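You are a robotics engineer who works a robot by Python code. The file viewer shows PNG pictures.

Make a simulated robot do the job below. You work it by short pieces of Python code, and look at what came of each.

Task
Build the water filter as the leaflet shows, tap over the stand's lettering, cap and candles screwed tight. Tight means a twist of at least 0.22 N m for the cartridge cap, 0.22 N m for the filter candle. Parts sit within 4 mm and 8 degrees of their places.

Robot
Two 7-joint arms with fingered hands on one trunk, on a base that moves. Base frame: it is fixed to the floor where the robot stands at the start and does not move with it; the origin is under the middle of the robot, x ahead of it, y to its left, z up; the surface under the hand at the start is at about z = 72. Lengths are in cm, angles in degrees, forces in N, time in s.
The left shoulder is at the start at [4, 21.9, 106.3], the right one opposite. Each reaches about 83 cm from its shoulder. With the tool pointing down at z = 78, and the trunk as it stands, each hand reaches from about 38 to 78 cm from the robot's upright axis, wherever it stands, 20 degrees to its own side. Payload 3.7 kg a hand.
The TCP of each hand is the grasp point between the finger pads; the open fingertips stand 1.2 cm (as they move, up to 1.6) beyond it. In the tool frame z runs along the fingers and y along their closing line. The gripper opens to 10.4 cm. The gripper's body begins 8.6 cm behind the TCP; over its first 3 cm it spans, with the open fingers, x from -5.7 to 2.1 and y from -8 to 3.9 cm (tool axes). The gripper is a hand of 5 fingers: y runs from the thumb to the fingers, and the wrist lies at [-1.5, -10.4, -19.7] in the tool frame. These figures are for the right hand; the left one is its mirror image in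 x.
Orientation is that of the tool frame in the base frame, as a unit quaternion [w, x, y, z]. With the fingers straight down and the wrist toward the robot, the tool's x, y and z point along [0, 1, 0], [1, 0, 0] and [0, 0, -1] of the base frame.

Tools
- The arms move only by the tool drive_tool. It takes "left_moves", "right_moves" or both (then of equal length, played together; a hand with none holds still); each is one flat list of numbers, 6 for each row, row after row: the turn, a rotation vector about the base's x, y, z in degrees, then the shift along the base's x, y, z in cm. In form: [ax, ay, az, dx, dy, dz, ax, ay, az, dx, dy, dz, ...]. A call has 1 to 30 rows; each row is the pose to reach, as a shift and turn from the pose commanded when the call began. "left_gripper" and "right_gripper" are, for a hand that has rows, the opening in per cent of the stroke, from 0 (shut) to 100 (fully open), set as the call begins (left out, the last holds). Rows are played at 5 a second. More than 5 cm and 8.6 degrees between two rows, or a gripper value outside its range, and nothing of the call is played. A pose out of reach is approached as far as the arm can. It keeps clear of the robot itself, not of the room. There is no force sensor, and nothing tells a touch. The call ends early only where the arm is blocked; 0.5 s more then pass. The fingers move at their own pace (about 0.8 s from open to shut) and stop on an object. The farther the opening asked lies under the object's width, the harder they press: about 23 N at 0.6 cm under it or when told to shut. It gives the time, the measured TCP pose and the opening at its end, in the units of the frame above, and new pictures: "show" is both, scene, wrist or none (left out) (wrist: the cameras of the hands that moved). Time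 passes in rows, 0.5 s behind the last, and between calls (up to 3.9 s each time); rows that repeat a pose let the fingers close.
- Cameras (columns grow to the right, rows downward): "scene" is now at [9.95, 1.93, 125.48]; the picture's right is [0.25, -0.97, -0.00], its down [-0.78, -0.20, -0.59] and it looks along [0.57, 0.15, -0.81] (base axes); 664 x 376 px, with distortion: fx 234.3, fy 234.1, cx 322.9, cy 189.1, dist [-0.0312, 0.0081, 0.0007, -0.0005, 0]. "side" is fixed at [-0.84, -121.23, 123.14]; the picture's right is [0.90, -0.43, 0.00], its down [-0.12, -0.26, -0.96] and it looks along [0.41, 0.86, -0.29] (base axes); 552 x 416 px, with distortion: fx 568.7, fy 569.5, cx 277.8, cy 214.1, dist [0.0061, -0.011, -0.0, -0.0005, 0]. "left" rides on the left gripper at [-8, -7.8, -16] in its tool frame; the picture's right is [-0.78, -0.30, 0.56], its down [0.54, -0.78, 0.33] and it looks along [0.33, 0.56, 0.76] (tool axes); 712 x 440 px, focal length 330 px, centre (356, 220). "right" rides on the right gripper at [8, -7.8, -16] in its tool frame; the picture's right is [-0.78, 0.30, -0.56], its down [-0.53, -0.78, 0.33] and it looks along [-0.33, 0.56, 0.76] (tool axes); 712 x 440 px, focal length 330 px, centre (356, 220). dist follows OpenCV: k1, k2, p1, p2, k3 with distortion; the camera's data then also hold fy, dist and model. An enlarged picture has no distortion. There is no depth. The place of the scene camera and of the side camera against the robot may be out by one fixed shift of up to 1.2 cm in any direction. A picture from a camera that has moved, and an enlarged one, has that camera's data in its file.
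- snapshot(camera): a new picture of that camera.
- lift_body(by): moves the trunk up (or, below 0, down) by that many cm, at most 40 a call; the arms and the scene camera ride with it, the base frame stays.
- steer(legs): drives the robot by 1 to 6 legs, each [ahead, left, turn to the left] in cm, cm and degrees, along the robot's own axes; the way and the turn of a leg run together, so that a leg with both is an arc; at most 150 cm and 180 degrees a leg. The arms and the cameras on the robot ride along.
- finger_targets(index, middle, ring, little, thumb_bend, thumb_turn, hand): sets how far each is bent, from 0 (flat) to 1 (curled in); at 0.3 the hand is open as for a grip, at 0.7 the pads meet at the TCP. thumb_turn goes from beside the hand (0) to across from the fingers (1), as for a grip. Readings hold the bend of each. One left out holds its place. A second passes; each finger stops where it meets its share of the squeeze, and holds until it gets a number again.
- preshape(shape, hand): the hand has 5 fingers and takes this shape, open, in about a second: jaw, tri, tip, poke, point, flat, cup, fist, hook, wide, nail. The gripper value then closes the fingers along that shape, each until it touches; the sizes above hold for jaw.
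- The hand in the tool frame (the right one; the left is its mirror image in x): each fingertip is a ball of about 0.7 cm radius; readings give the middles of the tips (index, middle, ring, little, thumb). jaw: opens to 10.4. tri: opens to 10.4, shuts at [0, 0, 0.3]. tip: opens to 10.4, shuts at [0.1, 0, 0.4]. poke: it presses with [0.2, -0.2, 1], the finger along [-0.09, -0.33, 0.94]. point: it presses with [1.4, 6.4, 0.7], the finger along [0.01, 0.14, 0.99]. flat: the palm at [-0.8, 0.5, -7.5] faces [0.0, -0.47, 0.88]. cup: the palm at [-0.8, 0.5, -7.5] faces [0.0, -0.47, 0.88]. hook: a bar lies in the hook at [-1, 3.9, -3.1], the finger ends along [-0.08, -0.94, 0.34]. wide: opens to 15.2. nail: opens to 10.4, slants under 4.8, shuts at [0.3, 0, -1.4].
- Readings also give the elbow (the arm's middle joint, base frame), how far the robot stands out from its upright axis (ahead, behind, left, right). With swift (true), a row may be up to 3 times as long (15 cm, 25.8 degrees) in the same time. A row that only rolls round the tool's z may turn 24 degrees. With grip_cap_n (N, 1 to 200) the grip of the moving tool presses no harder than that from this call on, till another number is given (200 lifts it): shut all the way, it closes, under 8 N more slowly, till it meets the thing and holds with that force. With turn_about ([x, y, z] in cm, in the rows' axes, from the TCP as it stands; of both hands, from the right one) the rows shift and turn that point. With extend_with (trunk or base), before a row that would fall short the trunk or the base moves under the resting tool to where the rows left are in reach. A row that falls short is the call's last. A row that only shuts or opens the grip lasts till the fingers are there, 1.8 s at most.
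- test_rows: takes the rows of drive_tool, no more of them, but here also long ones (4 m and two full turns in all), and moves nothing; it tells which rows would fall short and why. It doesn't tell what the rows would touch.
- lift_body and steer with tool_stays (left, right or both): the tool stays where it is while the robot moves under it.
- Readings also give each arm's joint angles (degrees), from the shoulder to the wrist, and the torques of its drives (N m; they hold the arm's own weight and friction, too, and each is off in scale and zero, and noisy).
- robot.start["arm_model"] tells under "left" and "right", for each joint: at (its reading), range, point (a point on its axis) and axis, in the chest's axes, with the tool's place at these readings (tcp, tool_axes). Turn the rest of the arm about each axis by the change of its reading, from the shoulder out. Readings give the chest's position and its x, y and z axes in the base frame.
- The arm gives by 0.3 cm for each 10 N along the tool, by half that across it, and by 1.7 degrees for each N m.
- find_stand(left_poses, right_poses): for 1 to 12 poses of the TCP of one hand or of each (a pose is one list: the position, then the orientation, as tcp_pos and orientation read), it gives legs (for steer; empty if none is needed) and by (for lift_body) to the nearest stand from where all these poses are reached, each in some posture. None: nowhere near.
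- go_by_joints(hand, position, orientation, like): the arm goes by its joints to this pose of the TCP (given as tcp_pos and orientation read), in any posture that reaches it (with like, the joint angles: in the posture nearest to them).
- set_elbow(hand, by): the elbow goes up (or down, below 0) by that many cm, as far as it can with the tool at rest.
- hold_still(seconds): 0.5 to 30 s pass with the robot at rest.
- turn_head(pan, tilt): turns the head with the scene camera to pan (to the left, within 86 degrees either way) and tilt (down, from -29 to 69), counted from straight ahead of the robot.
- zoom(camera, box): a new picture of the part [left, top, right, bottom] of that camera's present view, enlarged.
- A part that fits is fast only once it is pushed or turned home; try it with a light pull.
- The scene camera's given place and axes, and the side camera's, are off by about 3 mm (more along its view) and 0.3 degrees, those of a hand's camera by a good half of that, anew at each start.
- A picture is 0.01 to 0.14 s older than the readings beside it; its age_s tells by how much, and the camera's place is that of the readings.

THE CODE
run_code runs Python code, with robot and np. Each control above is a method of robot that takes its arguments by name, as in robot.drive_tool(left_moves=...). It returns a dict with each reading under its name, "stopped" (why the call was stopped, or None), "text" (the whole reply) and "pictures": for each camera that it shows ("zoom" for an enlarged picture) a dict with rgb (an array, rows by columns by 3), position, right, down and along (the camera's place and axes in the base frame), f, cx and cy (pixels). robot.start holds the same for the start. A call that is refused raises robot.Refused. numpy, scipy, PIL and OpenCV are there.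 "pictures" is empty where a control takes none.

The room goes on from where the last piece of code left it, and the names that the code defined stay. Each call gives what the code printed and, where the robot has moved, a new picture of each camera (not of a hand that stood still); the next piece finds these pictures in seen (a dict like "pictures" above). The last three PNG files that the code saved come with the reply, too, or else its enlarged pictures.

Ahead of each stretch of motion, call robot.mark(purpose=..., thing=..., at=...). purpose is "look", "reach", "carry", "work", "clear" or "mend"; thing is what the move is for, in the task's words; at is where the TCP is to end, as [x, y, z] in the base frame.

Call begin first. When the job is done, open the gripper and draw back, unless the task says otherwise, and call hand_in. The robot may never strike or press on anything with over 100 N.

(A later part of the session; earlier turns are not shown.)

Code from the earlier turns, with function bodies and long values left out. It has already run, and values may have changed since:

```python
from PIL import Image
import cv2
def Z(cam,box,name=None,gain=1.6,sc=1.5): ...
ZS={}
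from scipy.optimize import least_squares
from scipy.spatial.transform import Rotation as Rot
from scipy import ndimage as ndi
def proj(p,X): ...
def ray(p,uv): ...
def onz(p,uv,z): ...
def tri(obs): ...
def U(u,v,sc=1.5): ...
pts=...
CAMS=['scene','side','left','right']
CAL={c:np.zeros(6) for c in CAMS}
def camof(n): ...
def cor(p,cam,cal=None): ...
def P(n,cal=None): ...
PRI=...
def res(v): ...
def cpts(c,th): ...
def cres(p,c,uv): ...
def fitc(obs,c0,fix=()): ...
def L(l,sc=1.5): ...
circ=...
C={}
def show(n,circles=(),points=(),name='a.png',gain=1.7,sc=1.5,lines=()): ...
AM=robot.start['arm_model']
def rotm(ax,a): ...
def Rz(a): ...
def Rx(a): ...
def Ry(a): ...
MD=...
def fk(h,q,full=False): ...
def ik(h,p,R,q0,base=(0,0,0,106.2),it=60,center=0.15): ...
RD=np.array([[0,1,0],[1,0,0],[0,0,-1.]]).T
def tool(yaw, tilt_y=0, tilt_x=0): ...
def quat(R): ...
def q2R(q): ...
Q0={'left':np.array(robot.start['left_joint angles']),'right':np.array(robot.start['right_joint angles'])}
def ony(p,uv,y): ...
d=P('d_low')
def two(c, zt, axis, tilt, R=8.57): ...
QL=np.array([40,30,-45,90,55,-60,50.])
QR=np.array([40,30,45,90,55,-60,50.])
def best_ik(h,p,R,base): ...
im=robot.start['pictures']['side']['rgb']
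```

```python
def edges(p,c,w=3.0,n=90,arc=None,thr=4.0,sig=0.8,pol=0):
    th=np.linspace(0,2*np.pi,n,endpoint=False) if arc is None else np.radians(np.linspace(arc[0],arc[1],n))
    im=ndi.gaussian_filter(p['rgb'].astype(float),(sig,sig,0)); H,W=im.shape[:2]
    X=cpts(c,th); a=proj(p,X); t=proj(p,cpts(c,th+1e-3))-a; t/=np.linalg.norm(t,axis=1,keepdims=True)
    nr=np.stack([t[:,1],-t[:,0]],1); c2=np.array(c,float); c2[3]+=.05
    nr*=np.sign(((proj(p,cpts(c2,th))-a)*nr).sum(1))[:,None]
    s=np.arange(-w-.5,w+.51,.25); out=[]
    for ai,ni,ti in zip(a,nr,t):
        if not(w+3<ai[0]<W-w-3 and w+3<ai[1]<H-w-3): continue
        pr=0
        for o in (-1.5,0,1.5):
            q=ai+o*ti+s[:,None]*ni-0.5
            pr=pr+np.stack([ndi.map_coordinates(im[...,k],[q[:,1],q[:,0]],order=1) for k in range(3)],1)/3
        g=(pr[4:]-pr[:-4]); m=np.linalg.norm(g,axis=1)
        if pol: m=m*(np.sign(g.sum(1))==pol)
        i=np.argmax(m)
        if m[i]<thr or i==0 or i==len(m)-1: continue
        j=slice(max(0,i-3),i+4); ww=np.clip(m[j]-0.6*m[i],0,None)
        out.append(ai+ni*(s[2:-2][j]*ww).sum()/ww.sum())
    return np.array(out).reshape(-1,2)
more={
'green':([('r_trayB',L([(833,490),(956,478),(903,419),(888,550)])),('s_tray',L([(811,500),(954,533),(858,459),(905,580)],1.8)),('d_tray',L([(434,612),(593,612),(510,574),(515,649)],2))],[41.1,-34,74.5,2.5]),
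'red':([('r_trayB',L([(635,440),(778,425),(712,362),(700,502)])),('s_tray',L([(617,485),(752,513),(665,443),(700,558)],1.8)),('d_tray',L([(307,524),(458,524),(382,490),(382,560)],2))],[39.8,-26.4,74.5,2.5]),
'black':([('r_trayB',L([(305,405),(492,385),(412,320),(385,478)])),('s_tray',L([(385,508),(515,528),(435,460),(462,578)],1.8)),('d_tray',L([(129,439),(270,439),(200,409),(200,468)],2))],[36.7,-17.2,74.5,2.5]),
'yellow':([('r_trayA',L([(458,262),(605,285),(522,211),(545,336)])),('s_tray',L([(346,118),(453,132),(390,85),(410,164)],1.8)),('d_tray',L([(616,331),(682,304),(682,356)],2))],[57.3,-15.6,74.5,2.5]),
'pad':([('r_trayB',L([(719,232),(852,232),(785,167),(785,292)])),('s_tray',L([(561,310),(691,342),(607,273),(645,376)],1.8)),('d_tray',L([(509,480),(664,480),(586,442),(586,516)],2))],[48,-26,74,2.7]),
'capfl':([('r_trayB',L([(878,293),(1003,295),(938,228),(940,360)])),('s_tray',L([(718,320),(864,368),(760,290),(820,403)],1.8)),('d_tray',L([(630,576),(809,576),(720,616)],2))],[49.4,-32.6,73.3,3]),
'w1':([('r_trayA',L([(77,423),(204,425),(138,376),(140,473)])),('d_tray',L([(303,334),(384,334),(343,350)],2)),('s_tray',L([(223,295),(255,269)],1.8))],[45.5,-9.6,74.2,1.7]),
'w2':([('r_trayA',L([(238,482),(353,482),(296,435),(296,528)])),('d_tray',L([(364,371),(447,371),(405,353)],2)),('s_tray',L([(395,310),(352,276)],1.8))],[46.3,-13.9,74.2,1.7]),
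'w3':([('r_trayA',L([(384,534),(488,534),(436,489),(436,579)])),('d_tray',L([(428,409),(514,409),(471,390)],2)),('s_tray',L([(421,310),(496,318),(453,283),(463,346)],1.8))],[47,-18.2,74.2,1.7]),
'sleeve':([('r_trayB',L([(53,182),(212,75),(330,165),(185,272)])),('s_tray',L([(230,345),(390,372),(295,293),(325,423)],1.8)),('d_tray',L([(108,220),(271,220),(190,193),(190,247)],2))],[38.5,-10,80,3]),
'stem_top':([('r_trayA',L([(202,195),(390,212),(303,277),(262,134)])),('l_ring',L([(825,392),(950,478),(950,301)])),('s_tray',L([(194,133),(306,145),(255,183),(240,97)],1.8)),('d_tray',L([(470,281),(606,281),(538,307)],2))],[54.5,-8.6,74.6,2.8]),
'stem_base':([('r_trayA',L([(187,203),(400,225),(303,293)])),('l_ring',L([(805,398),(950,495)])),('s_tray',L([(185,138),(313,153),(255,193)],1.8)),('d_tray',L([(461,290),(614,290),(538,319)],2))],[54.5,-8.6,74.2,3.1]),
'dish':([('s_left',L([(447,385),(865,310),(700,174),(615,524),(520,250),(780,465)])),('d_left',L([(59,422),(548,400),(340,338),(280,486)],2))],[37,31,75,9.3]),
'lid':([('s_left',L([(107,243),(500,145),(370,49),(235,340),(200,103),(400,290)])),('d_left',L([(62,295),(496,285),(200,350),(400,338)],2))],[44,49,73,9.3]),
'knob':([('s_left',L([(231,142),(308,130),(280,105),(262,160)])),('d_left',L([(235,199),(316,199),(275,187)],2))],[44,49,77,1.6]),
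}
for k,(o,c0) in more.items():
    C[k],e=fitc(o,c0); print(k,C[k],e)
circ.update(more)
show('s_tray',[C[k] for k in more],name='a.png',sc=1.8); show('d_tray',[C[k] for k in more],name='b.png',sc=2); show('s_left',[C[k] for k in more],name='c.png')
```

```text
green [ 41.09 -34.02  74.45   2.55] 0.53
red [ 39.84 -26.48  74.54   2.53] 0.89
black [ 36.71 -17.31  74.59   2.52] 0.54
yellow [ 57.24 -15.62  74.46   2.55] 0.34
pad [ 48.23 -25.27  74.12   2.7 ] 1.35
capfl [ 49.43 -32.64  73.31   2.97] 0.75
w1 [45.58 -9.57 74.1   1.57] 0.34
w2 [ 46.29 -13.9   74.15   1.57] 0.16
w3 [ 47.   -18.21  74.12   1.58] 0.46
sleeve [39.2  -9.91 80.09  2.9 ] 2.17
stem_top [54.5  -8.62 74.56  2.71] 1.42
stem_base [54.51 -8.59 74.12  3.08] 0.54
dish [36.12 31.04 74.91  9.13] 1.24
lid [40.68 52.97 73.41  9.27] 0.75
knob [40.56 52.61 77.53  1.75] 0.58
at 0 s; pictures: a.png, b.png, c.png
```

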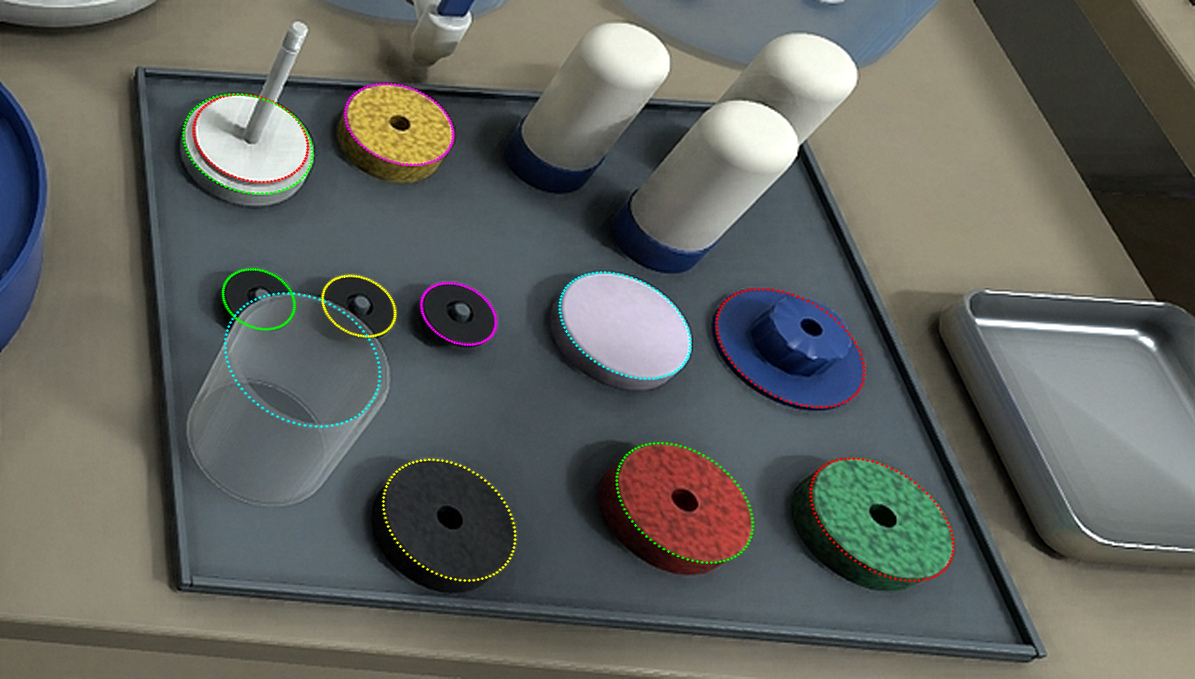

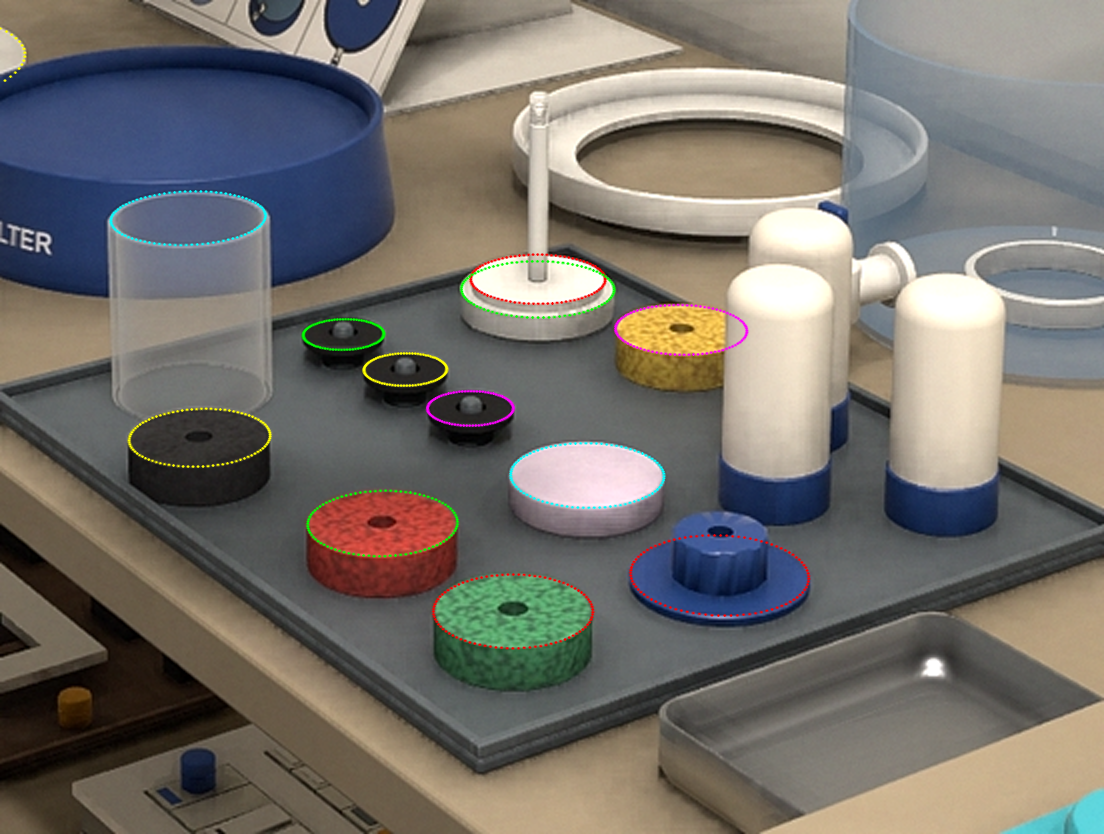

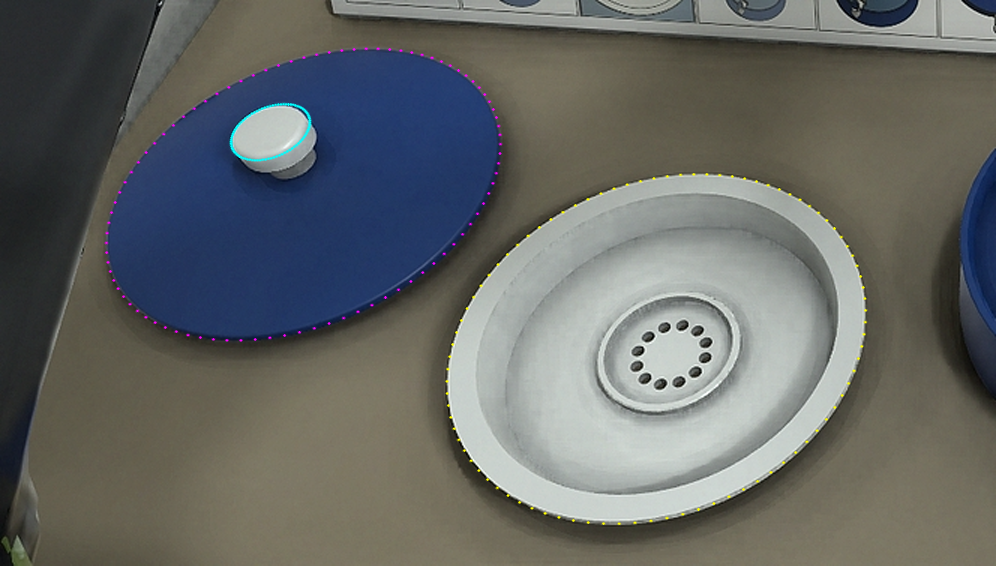

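```python
OBS=[]   # (picture, feature, uv)
def addedges(n,k,w=2.5,arc=None,nn=40,thr=5,pol=0):
    e=edges(P(n),C[k],w=w,n=nn,arc=arc,thr=thr,pol=pol)
    if len(e)>5:
        c,_=fitc([(n,e)],C[k],fix=(2,)) if len(e)>nn*0.6 and arc is None else (C[k],0)
        r=cres(P(n),c,e); e=e[np.abs(r-np.median(r))<0.9]
        OBS.append((n,k,e))
    return len(e)
for k in ['green','red','black','yellow','w1','w2','w3','capfl','stem_base','ring_top','stand_rim','lt_rim','ut_rim','lt_seat','dish','lid']:
    for n,_ in circ[k][0]: addedges(n,k)
def bundle(obs,ptsobs,ties=(),sig=0.5,free=CAMS,verbose=True):
    ks=sorted({k for n,k,e in obs}); pk=list(ptsobs)
    X0=[tri([(P(n),uv) for n,uv in ptsobs[k]])[0] for k in pk]
    v0=np.r_[np.concatenate([CAL[c] for c in free]),np.concatenate([C[k] for k in ks]),np.ravel(X0)]
    nc=6*len(free)
    def un(v):
        cal=dict(CAL); cal.update({c:v[6*i:6*i+6] for i,c in enumerate(free)})
        return cal,{k:v[nc+4*i:nc+4*i+4] for i,k in enumerate(ks)},v[nc+4*len(ks):].reshape(-1,3)
    from scipy.sparse import lil_matrix
    blocks=[]
    def f(v,rec=False):
        cal,cc,X=un(v); pc={}; r=[]
        def PP(n):
            if n not in pc: pc[n]=P(n,cal)
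            return pc[n]
        def ci(n): return list(range(6*free.index(camof(n)),6*free.index(camof(n))+6)) if camof(n) in free else []
        def ki(k): return list(range(nc+4*ks.index(k),nc+4*ks.index(k)+4))
        for n,k,e in obs:
            r.append(cres(PP(n),cc[k],e)/sig*min(1,np.sqrt(8/len(e))))
            if rec: blocks.append(ci(n)+ki(k))
        for i,k in enumerate(pk):
            for n,uv in ptsobs[k]:
                r.append((proj(PP(n),X[i])-uv)/1.0)
                if rec: blocks.append(ci(n)+list(range(nc+4*len(ks)+3*i,nc+4*len(ks)+3*i+3)))
        for a,b,idx,s_ in ties:
            r.append((cc[a][idx]-cc[b][idx])/s_)
            if rec: blocks.append(ki(a)+ki(b))
        for i,c in enumerate(free):
            r.append(cal[c]/PRI[c])
            if rec: blocks.append(list(range(6*i,6*i+6)))
        return r if rec else np.concatenate(r)
    rr=f(v0,True); S=lil_matrix((sum(map(len,rr)),len(v0))); o=0
    for r_,b in zip(rr,blocks):
        for j in b: S[o:o+len(r_),j]=1
        o+=len(r_)
    from scipy.optimize._numdiff import approx_derivative,group_columns
    S=S.tocsr(); g=group_columns(S)
    s=least_squares(f,v0,jac=lambda v:approx_derivative(f,v,method='2-point',abs_step=1e-4,sparsity=(S,g)).toarray(),loss='soft_l1',max_nfev=15)
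    cal,cc,X=un(s.x); CAL.update(cal); C.update({k:v.copy() for k,v in cc.items()})
    if verbose:
        for c in free: print(c,CAL[c])
        for k in ks: print(k,C[k],[(n,len(e),round(float(np.sqrt(np.mean(cres(P(n),C[k],e)**2))),2)) for n,kk,e in obs if kk==k])
    return dict(zip(pk,X))
TIES=[('green','red',[2,3],.02),('green','black',[2,3],.02),('green','yellow',[2,3],.02),('w1','w2',[2,3],.02),('w1','w3',[2,3],.02),('lt_rim','lt_seat',[0,1],.03),('lt_rim','ut_rim',[3],.02)]
PT=bundle(OBS,pts,TIES)
for k,v in PT.items(): print(k,v)
```

```text
scene [-0.62 -0.13  0.31  0.17 -0.33  0.1 ]
side [-0.45 -0.57  0.95 -0.06 -0.09 -0.15]
left [-0.05 -0.1   0.48  0.08  0.02 -0.01]
right [ 0.03  0.42 -0.15  0.07  0.12 -0.16]
black [ 36.7  -17.38  74.38   2.52] [('r_trayB', 24, 0.43), ('s_tray', 37, 0.3), ('d_tray', 37, 0.41)]
capfl [ 49.45 -32.74  73.16   3.01] [('r_trayB', 37, 0.4), ('s_tray', 34, 0.34), ('d_tray', 34, 0.41)]
dish [36.16 31.29 74.51  9.18] [('s_left', 32, 0.39), ('d_left', 24, 0.15)]
green [ 41.06 -34.13  74.38   2.52] [('r_trayB', 38, 0.26), ('s_tray', 38, 0.23), ('d_tray', 34, 0.4)]
lid [40.85 53.62 72.84  9.29] [('s_left', 34, 0.25), ('d_left', 17, 0.74)]
lt_rim [ 74.84 -15.33  84.63   8.75] [('d_tanks', 12, 0.16), ('s_tank', 12, 0.15), ('r_tank', 9, 0.28)]
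lt_seat [ 74.82 -15.34  73.71   3.57] [('l_tank', 5, 0.06), ('r_tank', 40, 0.15), ('s_tank', 40, 0.23), ('d_tanks', 25, 0.42)]
red [ 39.8  -26.57  74.38   2.52] [('r_trayB', 39, 0.27), ('s_tray', 40, 0.24), ('d_tray', 39, 0.32)]
ring_top [69.93  3.93 74.54  9.4 ] [('l_ring', 39, 0.15), ('s_stand', 36, 0.14), ('d_tray', 28, 0.36)]
stand_rim [45.6  10.03 77.13  9.43] [('l_stand', 16, 0.37), ('s_stand', 34, 0.23), ('d_left', 31, 0.29)]
stem_base [54.5  -8.63 74.    3.09] [('r_trayA', 39, 0.13), ('l_ring', 30, 0.08), ('s_tray', 38, 0.16), ('d_tray', 29, 0.19)]
ut_rim [ 76.06 -34.75  84.34   8.76] [('d_tanks', 9, 0.15), ('s_tank2', 24, 0.09), ('r_tank', 12, 0.17)]
w1 [45.54 -9.63 73.95  1.62] [('r_trayA', 33, 0.33), ('d_tray', 31, 0.37), ('s_tray', 16, 0.12)]
w2 [ 46.25 -13.94  73.95   1.62] [('r_trayA', 34, 0.3), ('d_tray', 29, 0.23), ('s_tray', 28, 0.28)]
w3 [ 46.99 -18.27  73.96   1.61] [('r_trayA', 31, 0.41), ('d_tray', 31, 0.24), ('s_tray', 35, 0.67)]
yellow [ 57.24 -15.68  74.36   2.53] [('r_trayA', 40, 0.19), ('s_tray', 40, 0.14), ('d_tray', 30, 0.27)]
stemtop [54.49 -8.62 82.22]
stembot [54.53 -8.68 74.48]
yellow [ 57.29 -15.64  74.4 ]
corner [58.81 -2.92 73.18]
green [ 41.1  -34.09  74.45]
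red [ 39.81 -26.55  74.48]
black [ 36.69 -17.33  74.44]
cap [ 49.43 -32.7   74.84]
w1 [45.53 -9.69 74.36]
w2 [ 46.27 -13.99  74.34]
w3 [ 47.01 -18.27  74.32]
studA [ 73.26 -31.43  74.82]
studB [ 80.25 -33.94  74.83]
studC [ 74.61 -38.75  74.82]
at 0 s; pictures: none, as the robot has not moved
```

```python
ZS['s_letter']=Z('scene',[300,200,370,240],'a.png',gain=2.2)
ZS['d_ring']=Z('side',[278,215,370,265],'b.png',gain=1.7,sc=2)
ZS['s_tap']=Z('scene',[405,135,465,175],'c.png',gain=1.8)
```

```text
at 0 s; pictures: a.png, b.png, c.png
```

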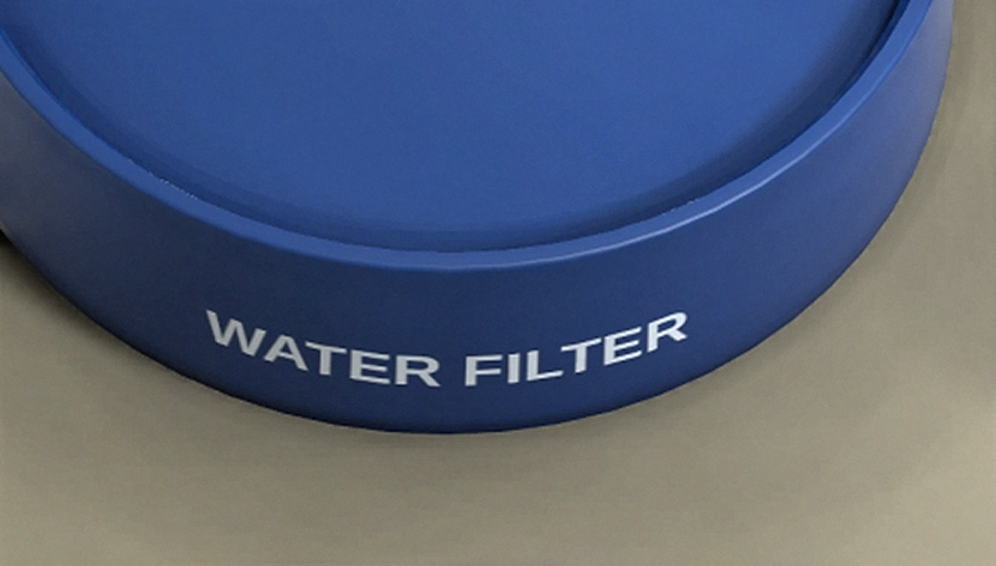

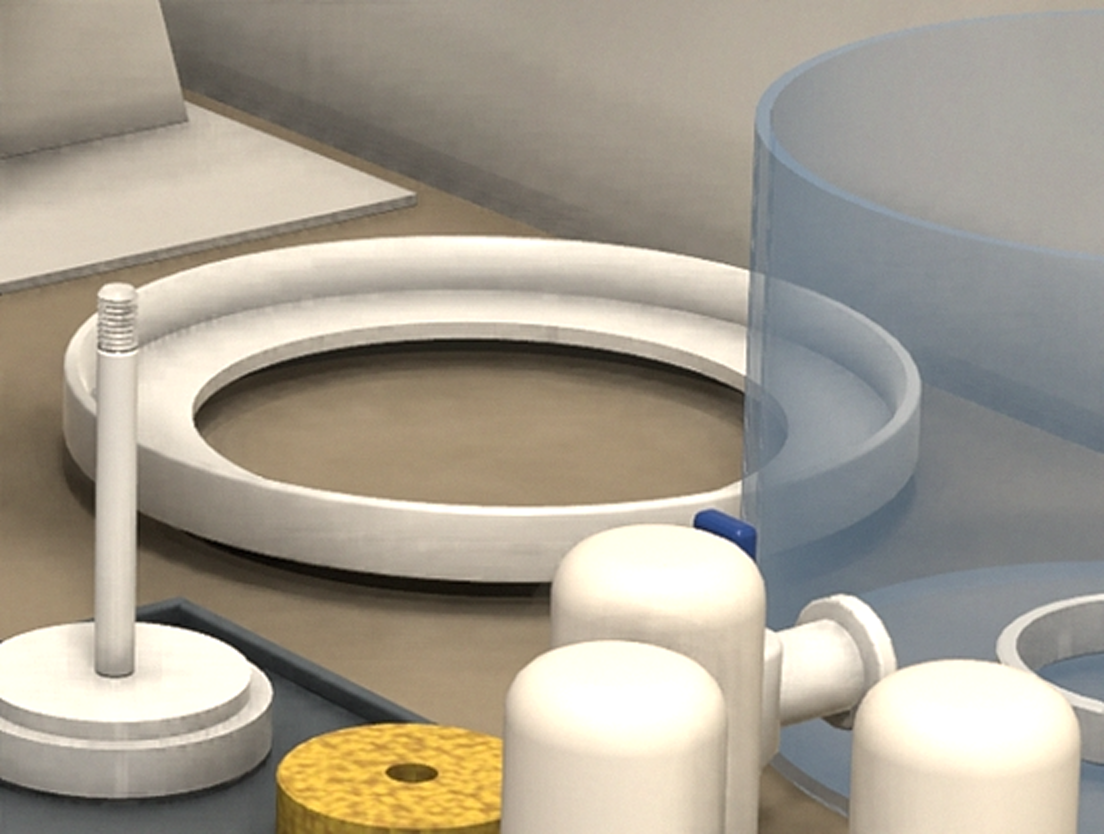

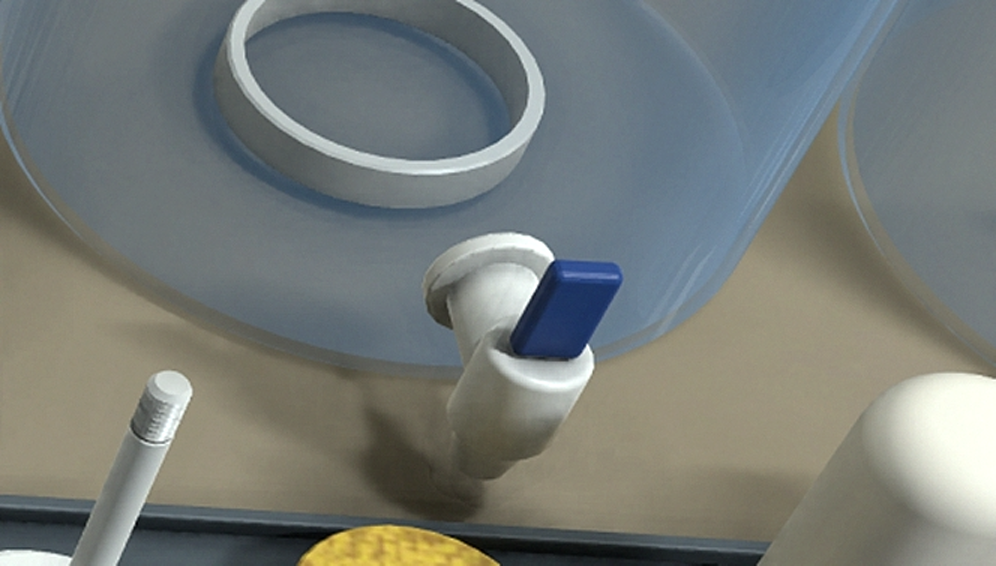

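```python
def oncyl(p,uv,c,R,far=False):
    d=ray(p,uv); o=p['position'][:2]-np.array(c[:2]); a=d[:2]@d[:2]; b=2*o@d[:2]; cc=o@o-R*R
    disc=b*b-4*a*cc; t=(-b+(1 if far else -1)*np.sqrt(max(disc,0)))/(2*a); X=p['position']+t*d
    return X,np.degrees(np.arctan2(X[1]-c[1],X[0]-c[0]))%360
S0=C['stand_rim']
a=oncyl(P('s_letter'),U(207,313),S0,9.7); b=oncyl(P('s_letter'),U(689,337),S0,9.8); print(a,b,(a[1]+b[1])/2)
tp=tri([(P('s_tap'),U(586,266)),(P('d_ring'),U(727,522,2)),(P('r_trayA'),U(686,136))]); print('tap top',tp,np.degrees(np.arctan2(*(tp[0][:2]-C['lt_rim'][:2])[::-1]))%360, np.linalg.norm(tp[0][:2]-C['lt_rim'][:2]))
print('stand floor far edge',oncyl(P('d_left'),U(745,416,2),S0,9.0,True), oncyl(P('s_stand'),U(425,237),S0,9.0,True))
print('stand inner R',fitc([('l_stand',L([(187,330),(485,50),(946,470),(690,101),(256,518)]))],S0,fix=(0,1,2)))
R0=C['ring_top']
print('ring wall bottom',oncyl(P('d_ring'),U(490,580,2),R0,9.4),'top',oncyl(P('d_ring'),U(490,517,2),R0,9.4),'floor',oncyl(P('d_ring'),U(480,289,2),R0,9.05,True),'inner top',oncyl(P('d_ring'),U(480,322,2),R0,6.6,True),'inner bot',oncyl(P('d_ring'),U(480,339,2),R0,6.6,True))
sb=C['stem_base']
print('stem bottom',oncyl(P('d_ring'),U(112,797,2),sb,3.09)[0],'step',oncyl(P('d_ring'),U(112,750,2),sb,3.09)[0],'top',oncyl(P('d_ring'),U(112,724,2),sb,2.72)[0],'thread',oncyl(P('d_ring'),U(117,355,2),sb,.4)[0], 'rod dia',40/2/P('d_ring')['f']*((np.r_[sb[:2],78]-P('d_ring')['position'])@P('d_ring')['along']))
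print('disc bottom',oncyl(P('d_tray'),U(512,688,2),C['green'],2.52)[0],oncyl(P('d_tray'),U(382,597,2),C['red'],2.52)[0])
print('hole',fitc([('r_trayB',L([(383,397),(420,395),(402,381),(400,411)]))],np.r_[C['black'][:3],.5],fix=(2,)))
print('seat inner',fitc([('l_tank',L([(440,360),(720,292),(625,231),(535,421)]))],np.r_[C['lt_seat'][:3],3.2],fix=(2,)))
print('seat bottom',oncyl(P('s_tap'),U(400,208),C['lt_seat'],3.57)[0],'tank bottom',oncyl(P('s_tap'),U(430,379),C['lt_seat'],8.75)[0],oncyl(P('l_tank'),U(520,616),C['lt_seat'],8.75)[0])
print('tank inner',fitc([('d_tanks',L([(444,292),(1017,345)],2))],C['ut_rim'],fix=(0,1,2)))
for nm,u in [('c1',[(P('r_trayA'),U(781,300)),(P('d_tray'),U(801,218,2)),(P('s_tray'),U(628,53,1.8))]),('c2',[(P('r_trayA'),U(853,447)),(P('d_tray'),U(780,275,2)),(P('s_tray'),U(753,130,1.8))]),('c3',[(P('r_trayA'),U(973,396)),(P('d_tray'),U(951,284,2)),(P('s_tray'),U(814,62,1.8))])]: print(nm,tri(u))
print('lid wall?',onz(P('d_left'),U(200,213,2),72.5))
```

```text
(array([36.08, 11.87, 74.52]), np.float64(169.04762814360697)) (array([38.11,  3.71, 73.77]), np.float64(220.11590134817732)) 194.58176474589214
tap top (array([ 63.01, -17.3 ,  79.07]), [0.05, 0.02, 0.04]) 189.4398059631409 11.994750644769454
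stand floor far edge (array([49.26, 18.25, 76.18]), np.float64(66.04217961220503)) (array([54.35, 12.15, 75.98]), np.float64(13.607203834382913))
code9:12: RuntimeWarning: invalid value encountered in divide
  th=th+np.clip(((uv-a)*t).sum(1)/(t*t).sum(1),-.02,.02)
stand inner R (array([45.6 , 10.03, 77.13,  9.07]), 2.69)
ring wall bottom (array([65.35, -4.29, 73.06]), np.float64(240.88529765396498)) top (array([65.32, -4.27, 74.45]), np.float64(240.6909496389186)) floor (array([74.15, 11.93, 73.33]), np.float64(62.14790628266627)) inner top (array([72.96,  9.79, 73.34]), np.float64(62.63499089473277)) inner bot (array([72.97,  9.78, 72.93]), np.float64(62.55439088794014))
stem bottom [ 53.1  -11.38  73.02] step [ 53.09 -11.38  73.99] top [ 53.25 -11.05  74.37] thread [54.32 -8.99 81.04] rod dia 0.7753901180686322
disc bottom [ 39.95 -36.39  72.99] [ 38.79 -28.87  72.93]
hole (array([ 36.71, -17.34,  74.38,   0.49]), 0.15)
seat inner (array([ 74.79, -15.37,  73.71,   3.21]), 0.54)
seat bottom [ 71.31 -16.    72.67] tank bottom [ 66.17 -16.67  72.46] [68.37 -9.42 72.49]
tank inner (array([ 76.06, -34.75,  84.34,   8.46]), 0.38)
c1 (array([ 57.81, -23.16,  81.23]), [0.06, 0.22, 0.17])
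c2 (array([ 54.3 , -27.77,  81.29]), [0.09, 0.14, 0.13])
c3 (array([ 59.16, -30.98,  81.25]), [0.1, 0.21, 0.13])
lid wall? [40.89 68.7  72.5 ]
at 0 s; pictures: none, as the robot has not moved
```

```python
TU=np.array([np.cos(np.radians(9.4)),np.sin(np.radians(9.4)),0]); TV=np.array([-TU[1],TU[0],0])
def uv_(X): return np.array([X@TU,X@TV,X[2]])
print('table back edge',uv_(onz(P('s_tank2'),U(528,248),72.47)),uv_(onz(P('l_ring'),U(272,0),72.47)),uv_(onz(P('s_stand'),U(420,40),72.47)))
sd=cor(robot.start['pictures']['side'],'side'); sc_=cor(robot.start['pictures']['scene'],'scene')
print('left wall floor',uv_(onz(P('d_base'),U(500,640,1.7),0)),uv_(onz(P('s_base'),U(205,430,1.7),0)))
print('left wall skirting top',[uv_(onz(P('d_base'),U(500,520,1.7),z)) for z in (8,10)],[uv_(onz(P('s_base'),U(185,430,1.7),z)) for z in (8,10)])
print('table left edge',uv_(onz(P('d_low'),U(277,190,2),72.47)),uv_(onz(P('d_low'),U(590,145,2),72.47)))
# wall corner, vertical line
r_=ray(sd,np.array([229.,50])); print('corner ray',[uv_(sd['position']+r_*t) for t in (190,200,210,220)])
print('other table corner',tri([(sd,U(650,714,2)),(sc_,np.array([640.,277]))]))
print('leaflet corners',tri([(P('d_left'),U(488,230,2)),(P('s_left'),U(331,12))]),tri([(P('l_stand'),U(100,110)),(P('s_stand'),U(356,205))]))
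lf=cor(robot.start['pictures']['left'],'left')
print('leaflet top right',tri([(lf,np.array([292.,146])),(sd,np.array([289.,134]))]))
print('steriliser leaflet',tri([(cor(robot.start['pictures']['right'],'right'),np.array([554.,80])),(sc_,np.array([625.,32]))]))
```

```text
table back edge [ 81.19 -58.51  72.47] [ 81.38 -16.49  72.47] [81.    5.26 72.47]
left wall floor [19.45 65.32  0.  ] [26.69 60.58  0.  ]
left wall skirting top [array([19.82, 63.81,  8.  ]), array([19.12, 60.65, 10.  ])] [array([25.33, 60.34,  8.  ]), array([25.07, 59.32, 10.  ])]
table left edge [28.65 57.27 72.47] [62.42 55.44 72.47]
corner ray [array([ 74.55,  46.24, 121.  ]), array([ 79.55,  54.9 , 120.87]), array([ 84.54,  63.56, 120.75]), array([ 89.54,  72.23, 120.62])]
other table corner (array([ 38.16, -54.73,  78.28]), [0.14, 0.14])
leaflet corners (array([52.12, 60.04, 72.54]), [0.0, 0.0]) (array([58.78, 18.27, 73.05]), [0.04, 0.04])
leaflet top right (array([ 69.44,  19.51, 100.15]), [1.13, 1.13])
steriliser leaflet (array([ 86.16, -49.59, 104.35]), [0.01, 0.01])
at 0 s; pictures: none, as the robot has not moved
```

```python
ST=dict(robot.start)
CMD={h:(np.array(ST[h+'_tcp_pos'],float),q2R(ST[h+'_orientation'])) for h in ('left','right')}
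def meas(h,s=None):
    s=s or ST; return np.array(s[h+'_tcp_pos'],float),q2R(s[h+'_orientation'])
def basenow():
    cp=ST['chest position']; ax=np.array(ST['chest axes']); return (cp[0],cp[1],np.degrees(np.arctan2(ax[0,1],ax[0,0])),cp[2])
def rv(R): return np.degrees(Rot.from_matrix(R).as_rotvec())
def plan(W,step=4.0,ang=7.5,sm=1.6,hold=0,start=None):
    # W: {hand:[(pos,R[,step]),...]}
    start=start or CMD; hs=list(W); n=len(W[hs[0]])
    seq={h:[start[h]]+[(np.array(w[0],float),w[1]) for w in W[h]] for h in hs}
    T=[0]
    for i in range(n):
        d=1e-3
        for h in hs:
            st=W[h][i][2] if len(W[h][i])>2 else step
            a,b=seq[h][i],seq[h][i+1]; dr=rv(b[1]@a[1].T); an=ang
            d=max(d,np.linalg.norm(b[0]-a[0])/st,np.linalg.norm(dr)/an)
        T.append(T[-1]+d)
    T=np.array(T); N=int(np.ceil(T[-1]+sm-1e-6)); T=T*(N-sm)/T[-1]
    out={}
    for h in hs:
        Pp=np.array([s[0] for s in seq[h]]); from scipy.spatial.transform import Slerp
        sl=Slerp(T,Rot.from_matrix(np.array([s[1] for s in seq[h]]))); L_=[]
        for k in range(1,N+1):
            tt=np.clip(k-np.linspace(0,sm,17),0,T[-1])
            L_.append((np.stack([np.interp(tt,T,Pp[:,j]) for j in range(3)],1).mean(0),sl(tt).mean().as_matrix()))
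        L_[-1]=seq[h][-1]
        out[h]=L_+[L_[-1]]*hold
    return out
def rows(pl,start=None):
    start=start or CMD
    return {h+'_moves':[float(x) for p,R in pl[h] for x in np.r_[rv(R@start[h][1].T),p-start[h][0]]] for h in pl}
def report(hs=('left','right')):
    print('t',ST['t'],'stopped',ST['stopped'],'base',np.array(basenow()))
    for h in hs:
        p,R=meas(h); print(' ',h,'tcp',p,'err',p-CMD[h][0],'rot err',rv(R@CMD[h][1].T),'w',ST[h+'_gripper_width'],'q',np.round(ST[h+'_joint angles']).astype(int).tolist(),'elb',np.round(ST[h+'_elbow']).astype(int).tolist())
def upd(r):
    ST.update({k:v for k,v in r.items() if k!='pictures'})
def run(pl,quiet=False,**kw):
    r=robot.drive_tool(**rows(pl),**kw); upd(r)
    for h in pl: CMD[h]=pl[h][-1]
    if r['stopped']: print('STOPPED',r['text'])
    if not quiet: report(list(pl))
    if r['stopped']:
        for h in pl: CMD[h]=meas(h)
        raise RuntimeError('stopped')
    return r
def go(W,step=4.0,ang=7.5,sm=1.6,hold=0,**kw): return run(plan(W,step,ang,sm,hold),**kw)
def test(pl): print(robot.test_rows(**rows(pl))['text'])
def simpath(h,poses,q0,base):
    q=np.array(q0,float); out=[]
    for p,R in poses:
        q,e,m,el=ik(h,p,R,q,base,it=25); out.append((q.copy(),e,m,el))
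    return out
def summ(o): return 'err %.2f margin %d elbow %d..%d v %.0f..%.0f z>%.0f'%(max(x[1] for x in o),min(x[2] for x in o),min(x[0][3] for x in o),max(x[0][3] for x in o),min(x[3]@TV for x in o),max(x[3]@TV for x in o),min(x[3][2] for x in o))
def two(c,zt,axis,tilt,R=8.6,xo=-0.4):
    u=np.array([np.cos(np.radians(axis)),np.sin(np.radians(axis)),0]); c=np.array([c[0],c[1],zt])
    Rl,Rr=tool(axis+180,tilt),tool(axis,-tilt)
    return {'left':(c+R*u+xo*Rl[:,0],Rl),'right':(c-R*u-xo*Rr[:,0],Rr)}
for base in [(18,-12,0,106.2),(19,-14,0,106.2),(17,-7,-10,106.2),(16,-3,-15,106.2)]:
    for tilt in (15,22):
        o=[]
        for z in (81.2,93):
            T=two(C['lt_rim'],z,63,tilt)
            for h in T:
                r=best_ik(h,*T[h],base); o.append(None if r is None else (int(r[2]),int(r[0][3])))
        print(base,tilt,o)
for base in [(0,0,0,106.2),(5,3,0,106.2),(5,-2,-10,106.2),(8,2,0,106.2)]:
    o=[]
    for z in (84.8,93):
        T=two(C['stand_rim'],z,68,20)
        for h in T:
            r=best_ik(h,*T[h],base); o.append(None if r is None else (int(r[2]),int(r[0][3]),int(r[3]@TV)))
    print(base,o)
    for z in (88,97):
        ok=[yaw for yaw in range(-90,181,10) if (lambda r:r is not None and r[2]>8)(best_ik('right',[45.6,10,z],tool(yaw),base))]
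        print('   yaw range',z,ok[0],ok[-1])
    print('   discs',[(k,[ (lambda r:None if r is None else int(r[2]))(best_ik('right',[C[k][0],C[k][1],74.5],tool(y),base)) for y in (30,60,90)]) for k in ('black','green','yellow')])
```

```text
(18, -12, 0, 106.2) 15 [(30, 40), (41, 102), (23, 40), (41, 102)]
(18, -12, 0, 106.2) 22 [(36, 52), (36, 107), (29, 52), (36, 107)]
(19, -14, 0, 106.2) 15 [(30, 47), (39, 104), (23, 47), (39, 104)]
(19, -14, 0, 106.2) 22 [(36, 57), (34, 109), (29, 57), (34, 109)]
(17, -7, -10, 106.2) 15 [(34, 52), (51, 90), (27, 52), (43, 90)]
(17, -7, -10, 106.2) 22 [(40, 61), (48, 95), (32, 62), (45, 95)]
(16, -3, -15, 106.2) 15 [(36, 52), (48, 80), (28, 52), (42, 80)]
(16, -3, -15, 106.2) 22 [(42, 62), (51, 86), (34, 62), (46, 87)]
(0, 0, 0, 106.2) [(36, 94, 40), (23, 120, -39), (30, 93, 40), (23, 120, -39)]
   yaw range 88 -40 150
   yaw range 97 -40 140
   discs [('black', [9, 18, 30]), ('green', [29, 42, 34]), ('yellow', [54, 50, 34])]
(5, 3, 0, 106.2) [(35, 108, 44), (10, 133, -39), (34, 107, 43), (11, 132, -39)]
   yaw range 88 -60 170
   yaw range 97 -60 160
   discs [('black', [1, 10, 21]), ('green', [25, 37, 37]), ('yellow', [43, 51, 36])]
(5, -2, -10, 106.2) [(29, 114, 41), (23, 120, -39), (30, 113, 41), (24, 119, -39)]
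   yaw range 88 0 130
   yaw range 97 0 130
   discs [('black', [7, 15, 27]), ('green', [24, 37, 35]), ('yellow', [50, 48, 37])]
(8, 2, 0, 106.2) [(28, 115, 43), (6, 137, -39), (29, 114, 43), (7, 136, -39)]
   yaw range 88 -50 180
   yaw range 97 -50 170
   discs [('black', [None, 5, 15]), ('green', [19, 30, 41]), ('yellow', [35, 47, 39])]
at 0 s; pictures: none, as the robot has not moved
```

```python
def steer_to(x,y,hd,**kw):
    b=basenow(); d=Rz(-b[2])@np.array([x-b[0],y-b[1],0]); a=hd-b[2]
    if abs(a)>0.05:   # the leg is an arc: undo its bend
        d=Rz(-a/2)@d*(np.radians(a/2)/np.sin(np.radians(a/2)))
    old={h:meas(h) for h in CMD}
    r=robot.steer(legs=[[float(d[0]),float(d[1]),float(a)]],**kw); upd(r); b2=basenow()
    for h in CMD:
        if kw.get('tool_stays') in (h,'both'): continue
        Rd=Rz(b2[2]-b[2]); CMD[h]=(Rd@(CMD[h][0]-np.array([b[0],b[1],b[3]]))+np.array([b2[0],b2[1],b2[3]]),Rd@CMD[h][1])
    report(); return r
T=two(C['lt_rim'],81.4,63,20)
robot.mark(purpose='reach',thing='lower tank',at=[float(x) for x in T['right'][0]])
r=steer_to(17,-8,-8)
print(r['text'])
```

```text
t 2.0 stopped None base [ 17.26  -8.16  -8.03 106.15]
  left tcp [ 70.27  -0.35 104.55] err [-0.22  0.21 -0.02] rot err [ 0.08  0.08 -0.08] w 10.37 q [84, 30, -46, 102, 56, -113, 50] elb [54, 24, 105]
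  right tcp [ 52.35 -41.29 102.7 ] err [-0.13  0.08 -0.01] rot err [0.08 0.08 0.  ] w 10.37 q [-1, 124, 22, 127, 100, -58, 52] elb [16, -56, 124]
t: 2.0
left_tcp_pos: [70.27, -0.35, 104.55]
left_orientation: [-0.002, 0.755, 0.655, 0.0]
left_gripper_width: 10.37
left_shape: jaw
left_bend: [0.3, 0.3, 0.3, 0.3, 0.3, 0.97]
left_fingertips: [[-0.55, 5.8, 0.37], [1.07, 5.89, 0.41], [2.8, 6.01, 0.01], [4.36, 5.67, -1.85], [0.03, -5.85, 0.15]]
left_joint angles: [84.4, 30.0, -45.7, 101.7, 55.9, -112.7, 50.1]
left_joint torques: [14.31, 0.32, 4.69, 0.24, -0.53, 0.45, 0.01]
left_elbow: [54.04, 23.71, 104.97]
right_tcp_pos: [52.35, -41.29, 102.7]
right_orientation: [-0.002, 0.755, 0.656, -0.001]
right_gripper_width: 10.37
right_shape: jaw
right_bend: [0.3, 0.3, 0.3, 0.3, 0.3, 0.97]
right_fingertips: [[0.66, 5.77, 0.33], [-1.13, 5.84, 0.39], [-2.74, 5.85, -0.11], [-4.33, 5.69, -1.96], [0.03, -5.95, 0.19]]
right_joint angles: [-1.1, 124.2, 21.5, 127.2, 100.3, -57.7, 51.8]
right_joint torques: [7.45, 8.66, 4.56, -4.76, -0.48, 0.5, -0.02]
right_elbow: [16.39, -56.31, 124.37]
trunk travel left (down, up): [-30.0, 17.1]
robot x, y, heading: [17.05, -7.95, -7.9]
stands out: [59.3, 39.8, 44.1, 55.8]
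chest position: [17.26, -8.16, 106.15]
chest axes: [[0.9902, -0.1397, -0.0021], [0.1397, 0.9902, 0.0011], [0.0019, -0.0013, 1.0]]
head pan, tilt: [14.5, 53.6]
at 2 s; pictures: scene, right, left, side
```

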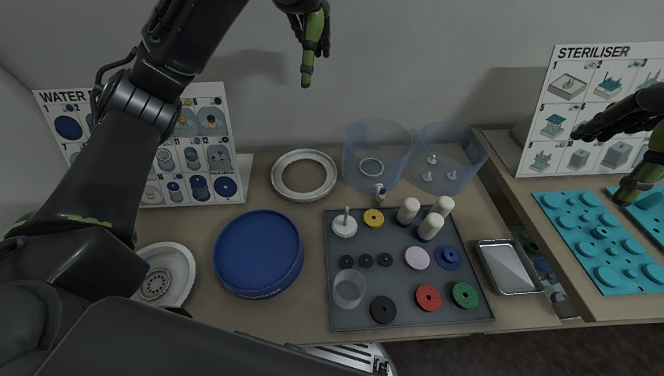

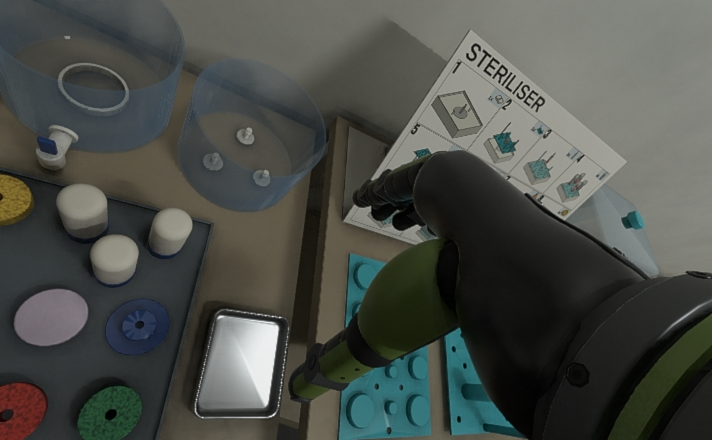

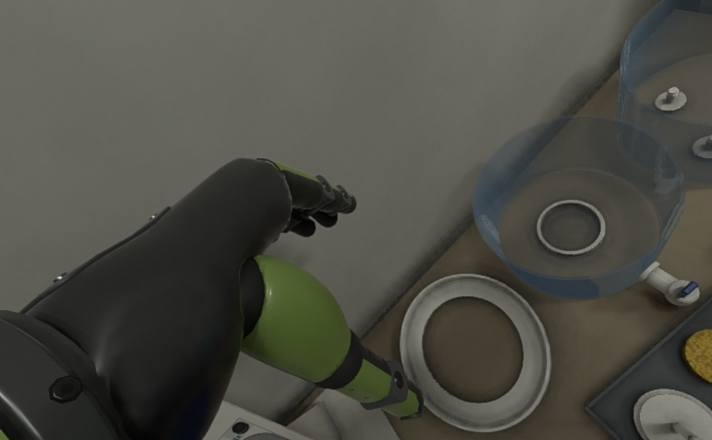

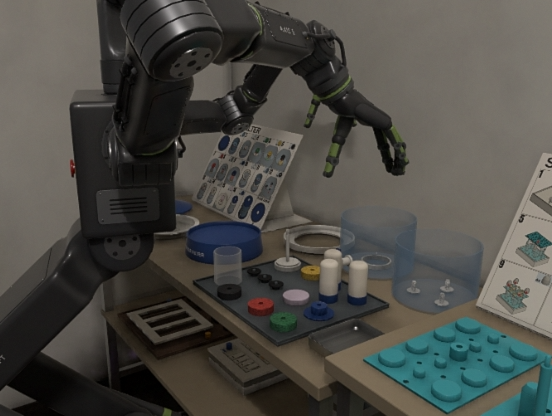

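```python
Z('scene',[165,85,240,140],'a.png',gain=2)
def zat(cam,X,rad,key,name=None,gain=1.8,sc=1.5):
    p=cor(robot.snapshot(camera=cam)['pictures'][cam],cam)
    X=np.array(X[:3],float); q=proj(p,X); d=(X-p['position'])@p['along']; H,W=p['rgb'].shape[:2]
    hh=max(p['f']*rad/d,H/12); hw=hh*W/H
    l=np.clip(q[0]-hw,0,max(0,W-2*hw)); t=np.clip(q[1]-hh,0,max(0,H-2*hh))
    ZS[key]=Z(cam,[float(l),float(t),float(min(W,l+2*hw)),float(min(H,t+2*hh))],name,gain,sc); return P(key)
ZS['l2_tank']=Z('left',[455,105,712,320])
ZS['l2_ring']=Z('left',[385,260,712,440])
ZS['r2_tank']=Z('right',[0,0,350,225])
ZS['r2_tray']=Z('right',[0,240,320,440])
ZS['s2_tray']=Z('scene',[315,195,500,335])
ZS['s2_tank']=Z('scene',[260,110,495,215])
ZS['s2_stand']=Z('scene',[190,200,330,305])
show('l2_tank',C.values(),name='b.png'); show('s2_tray',C.values(),name='c.png')
```

```text
at 2 s; pictures: a.png, b.png, c.png
```

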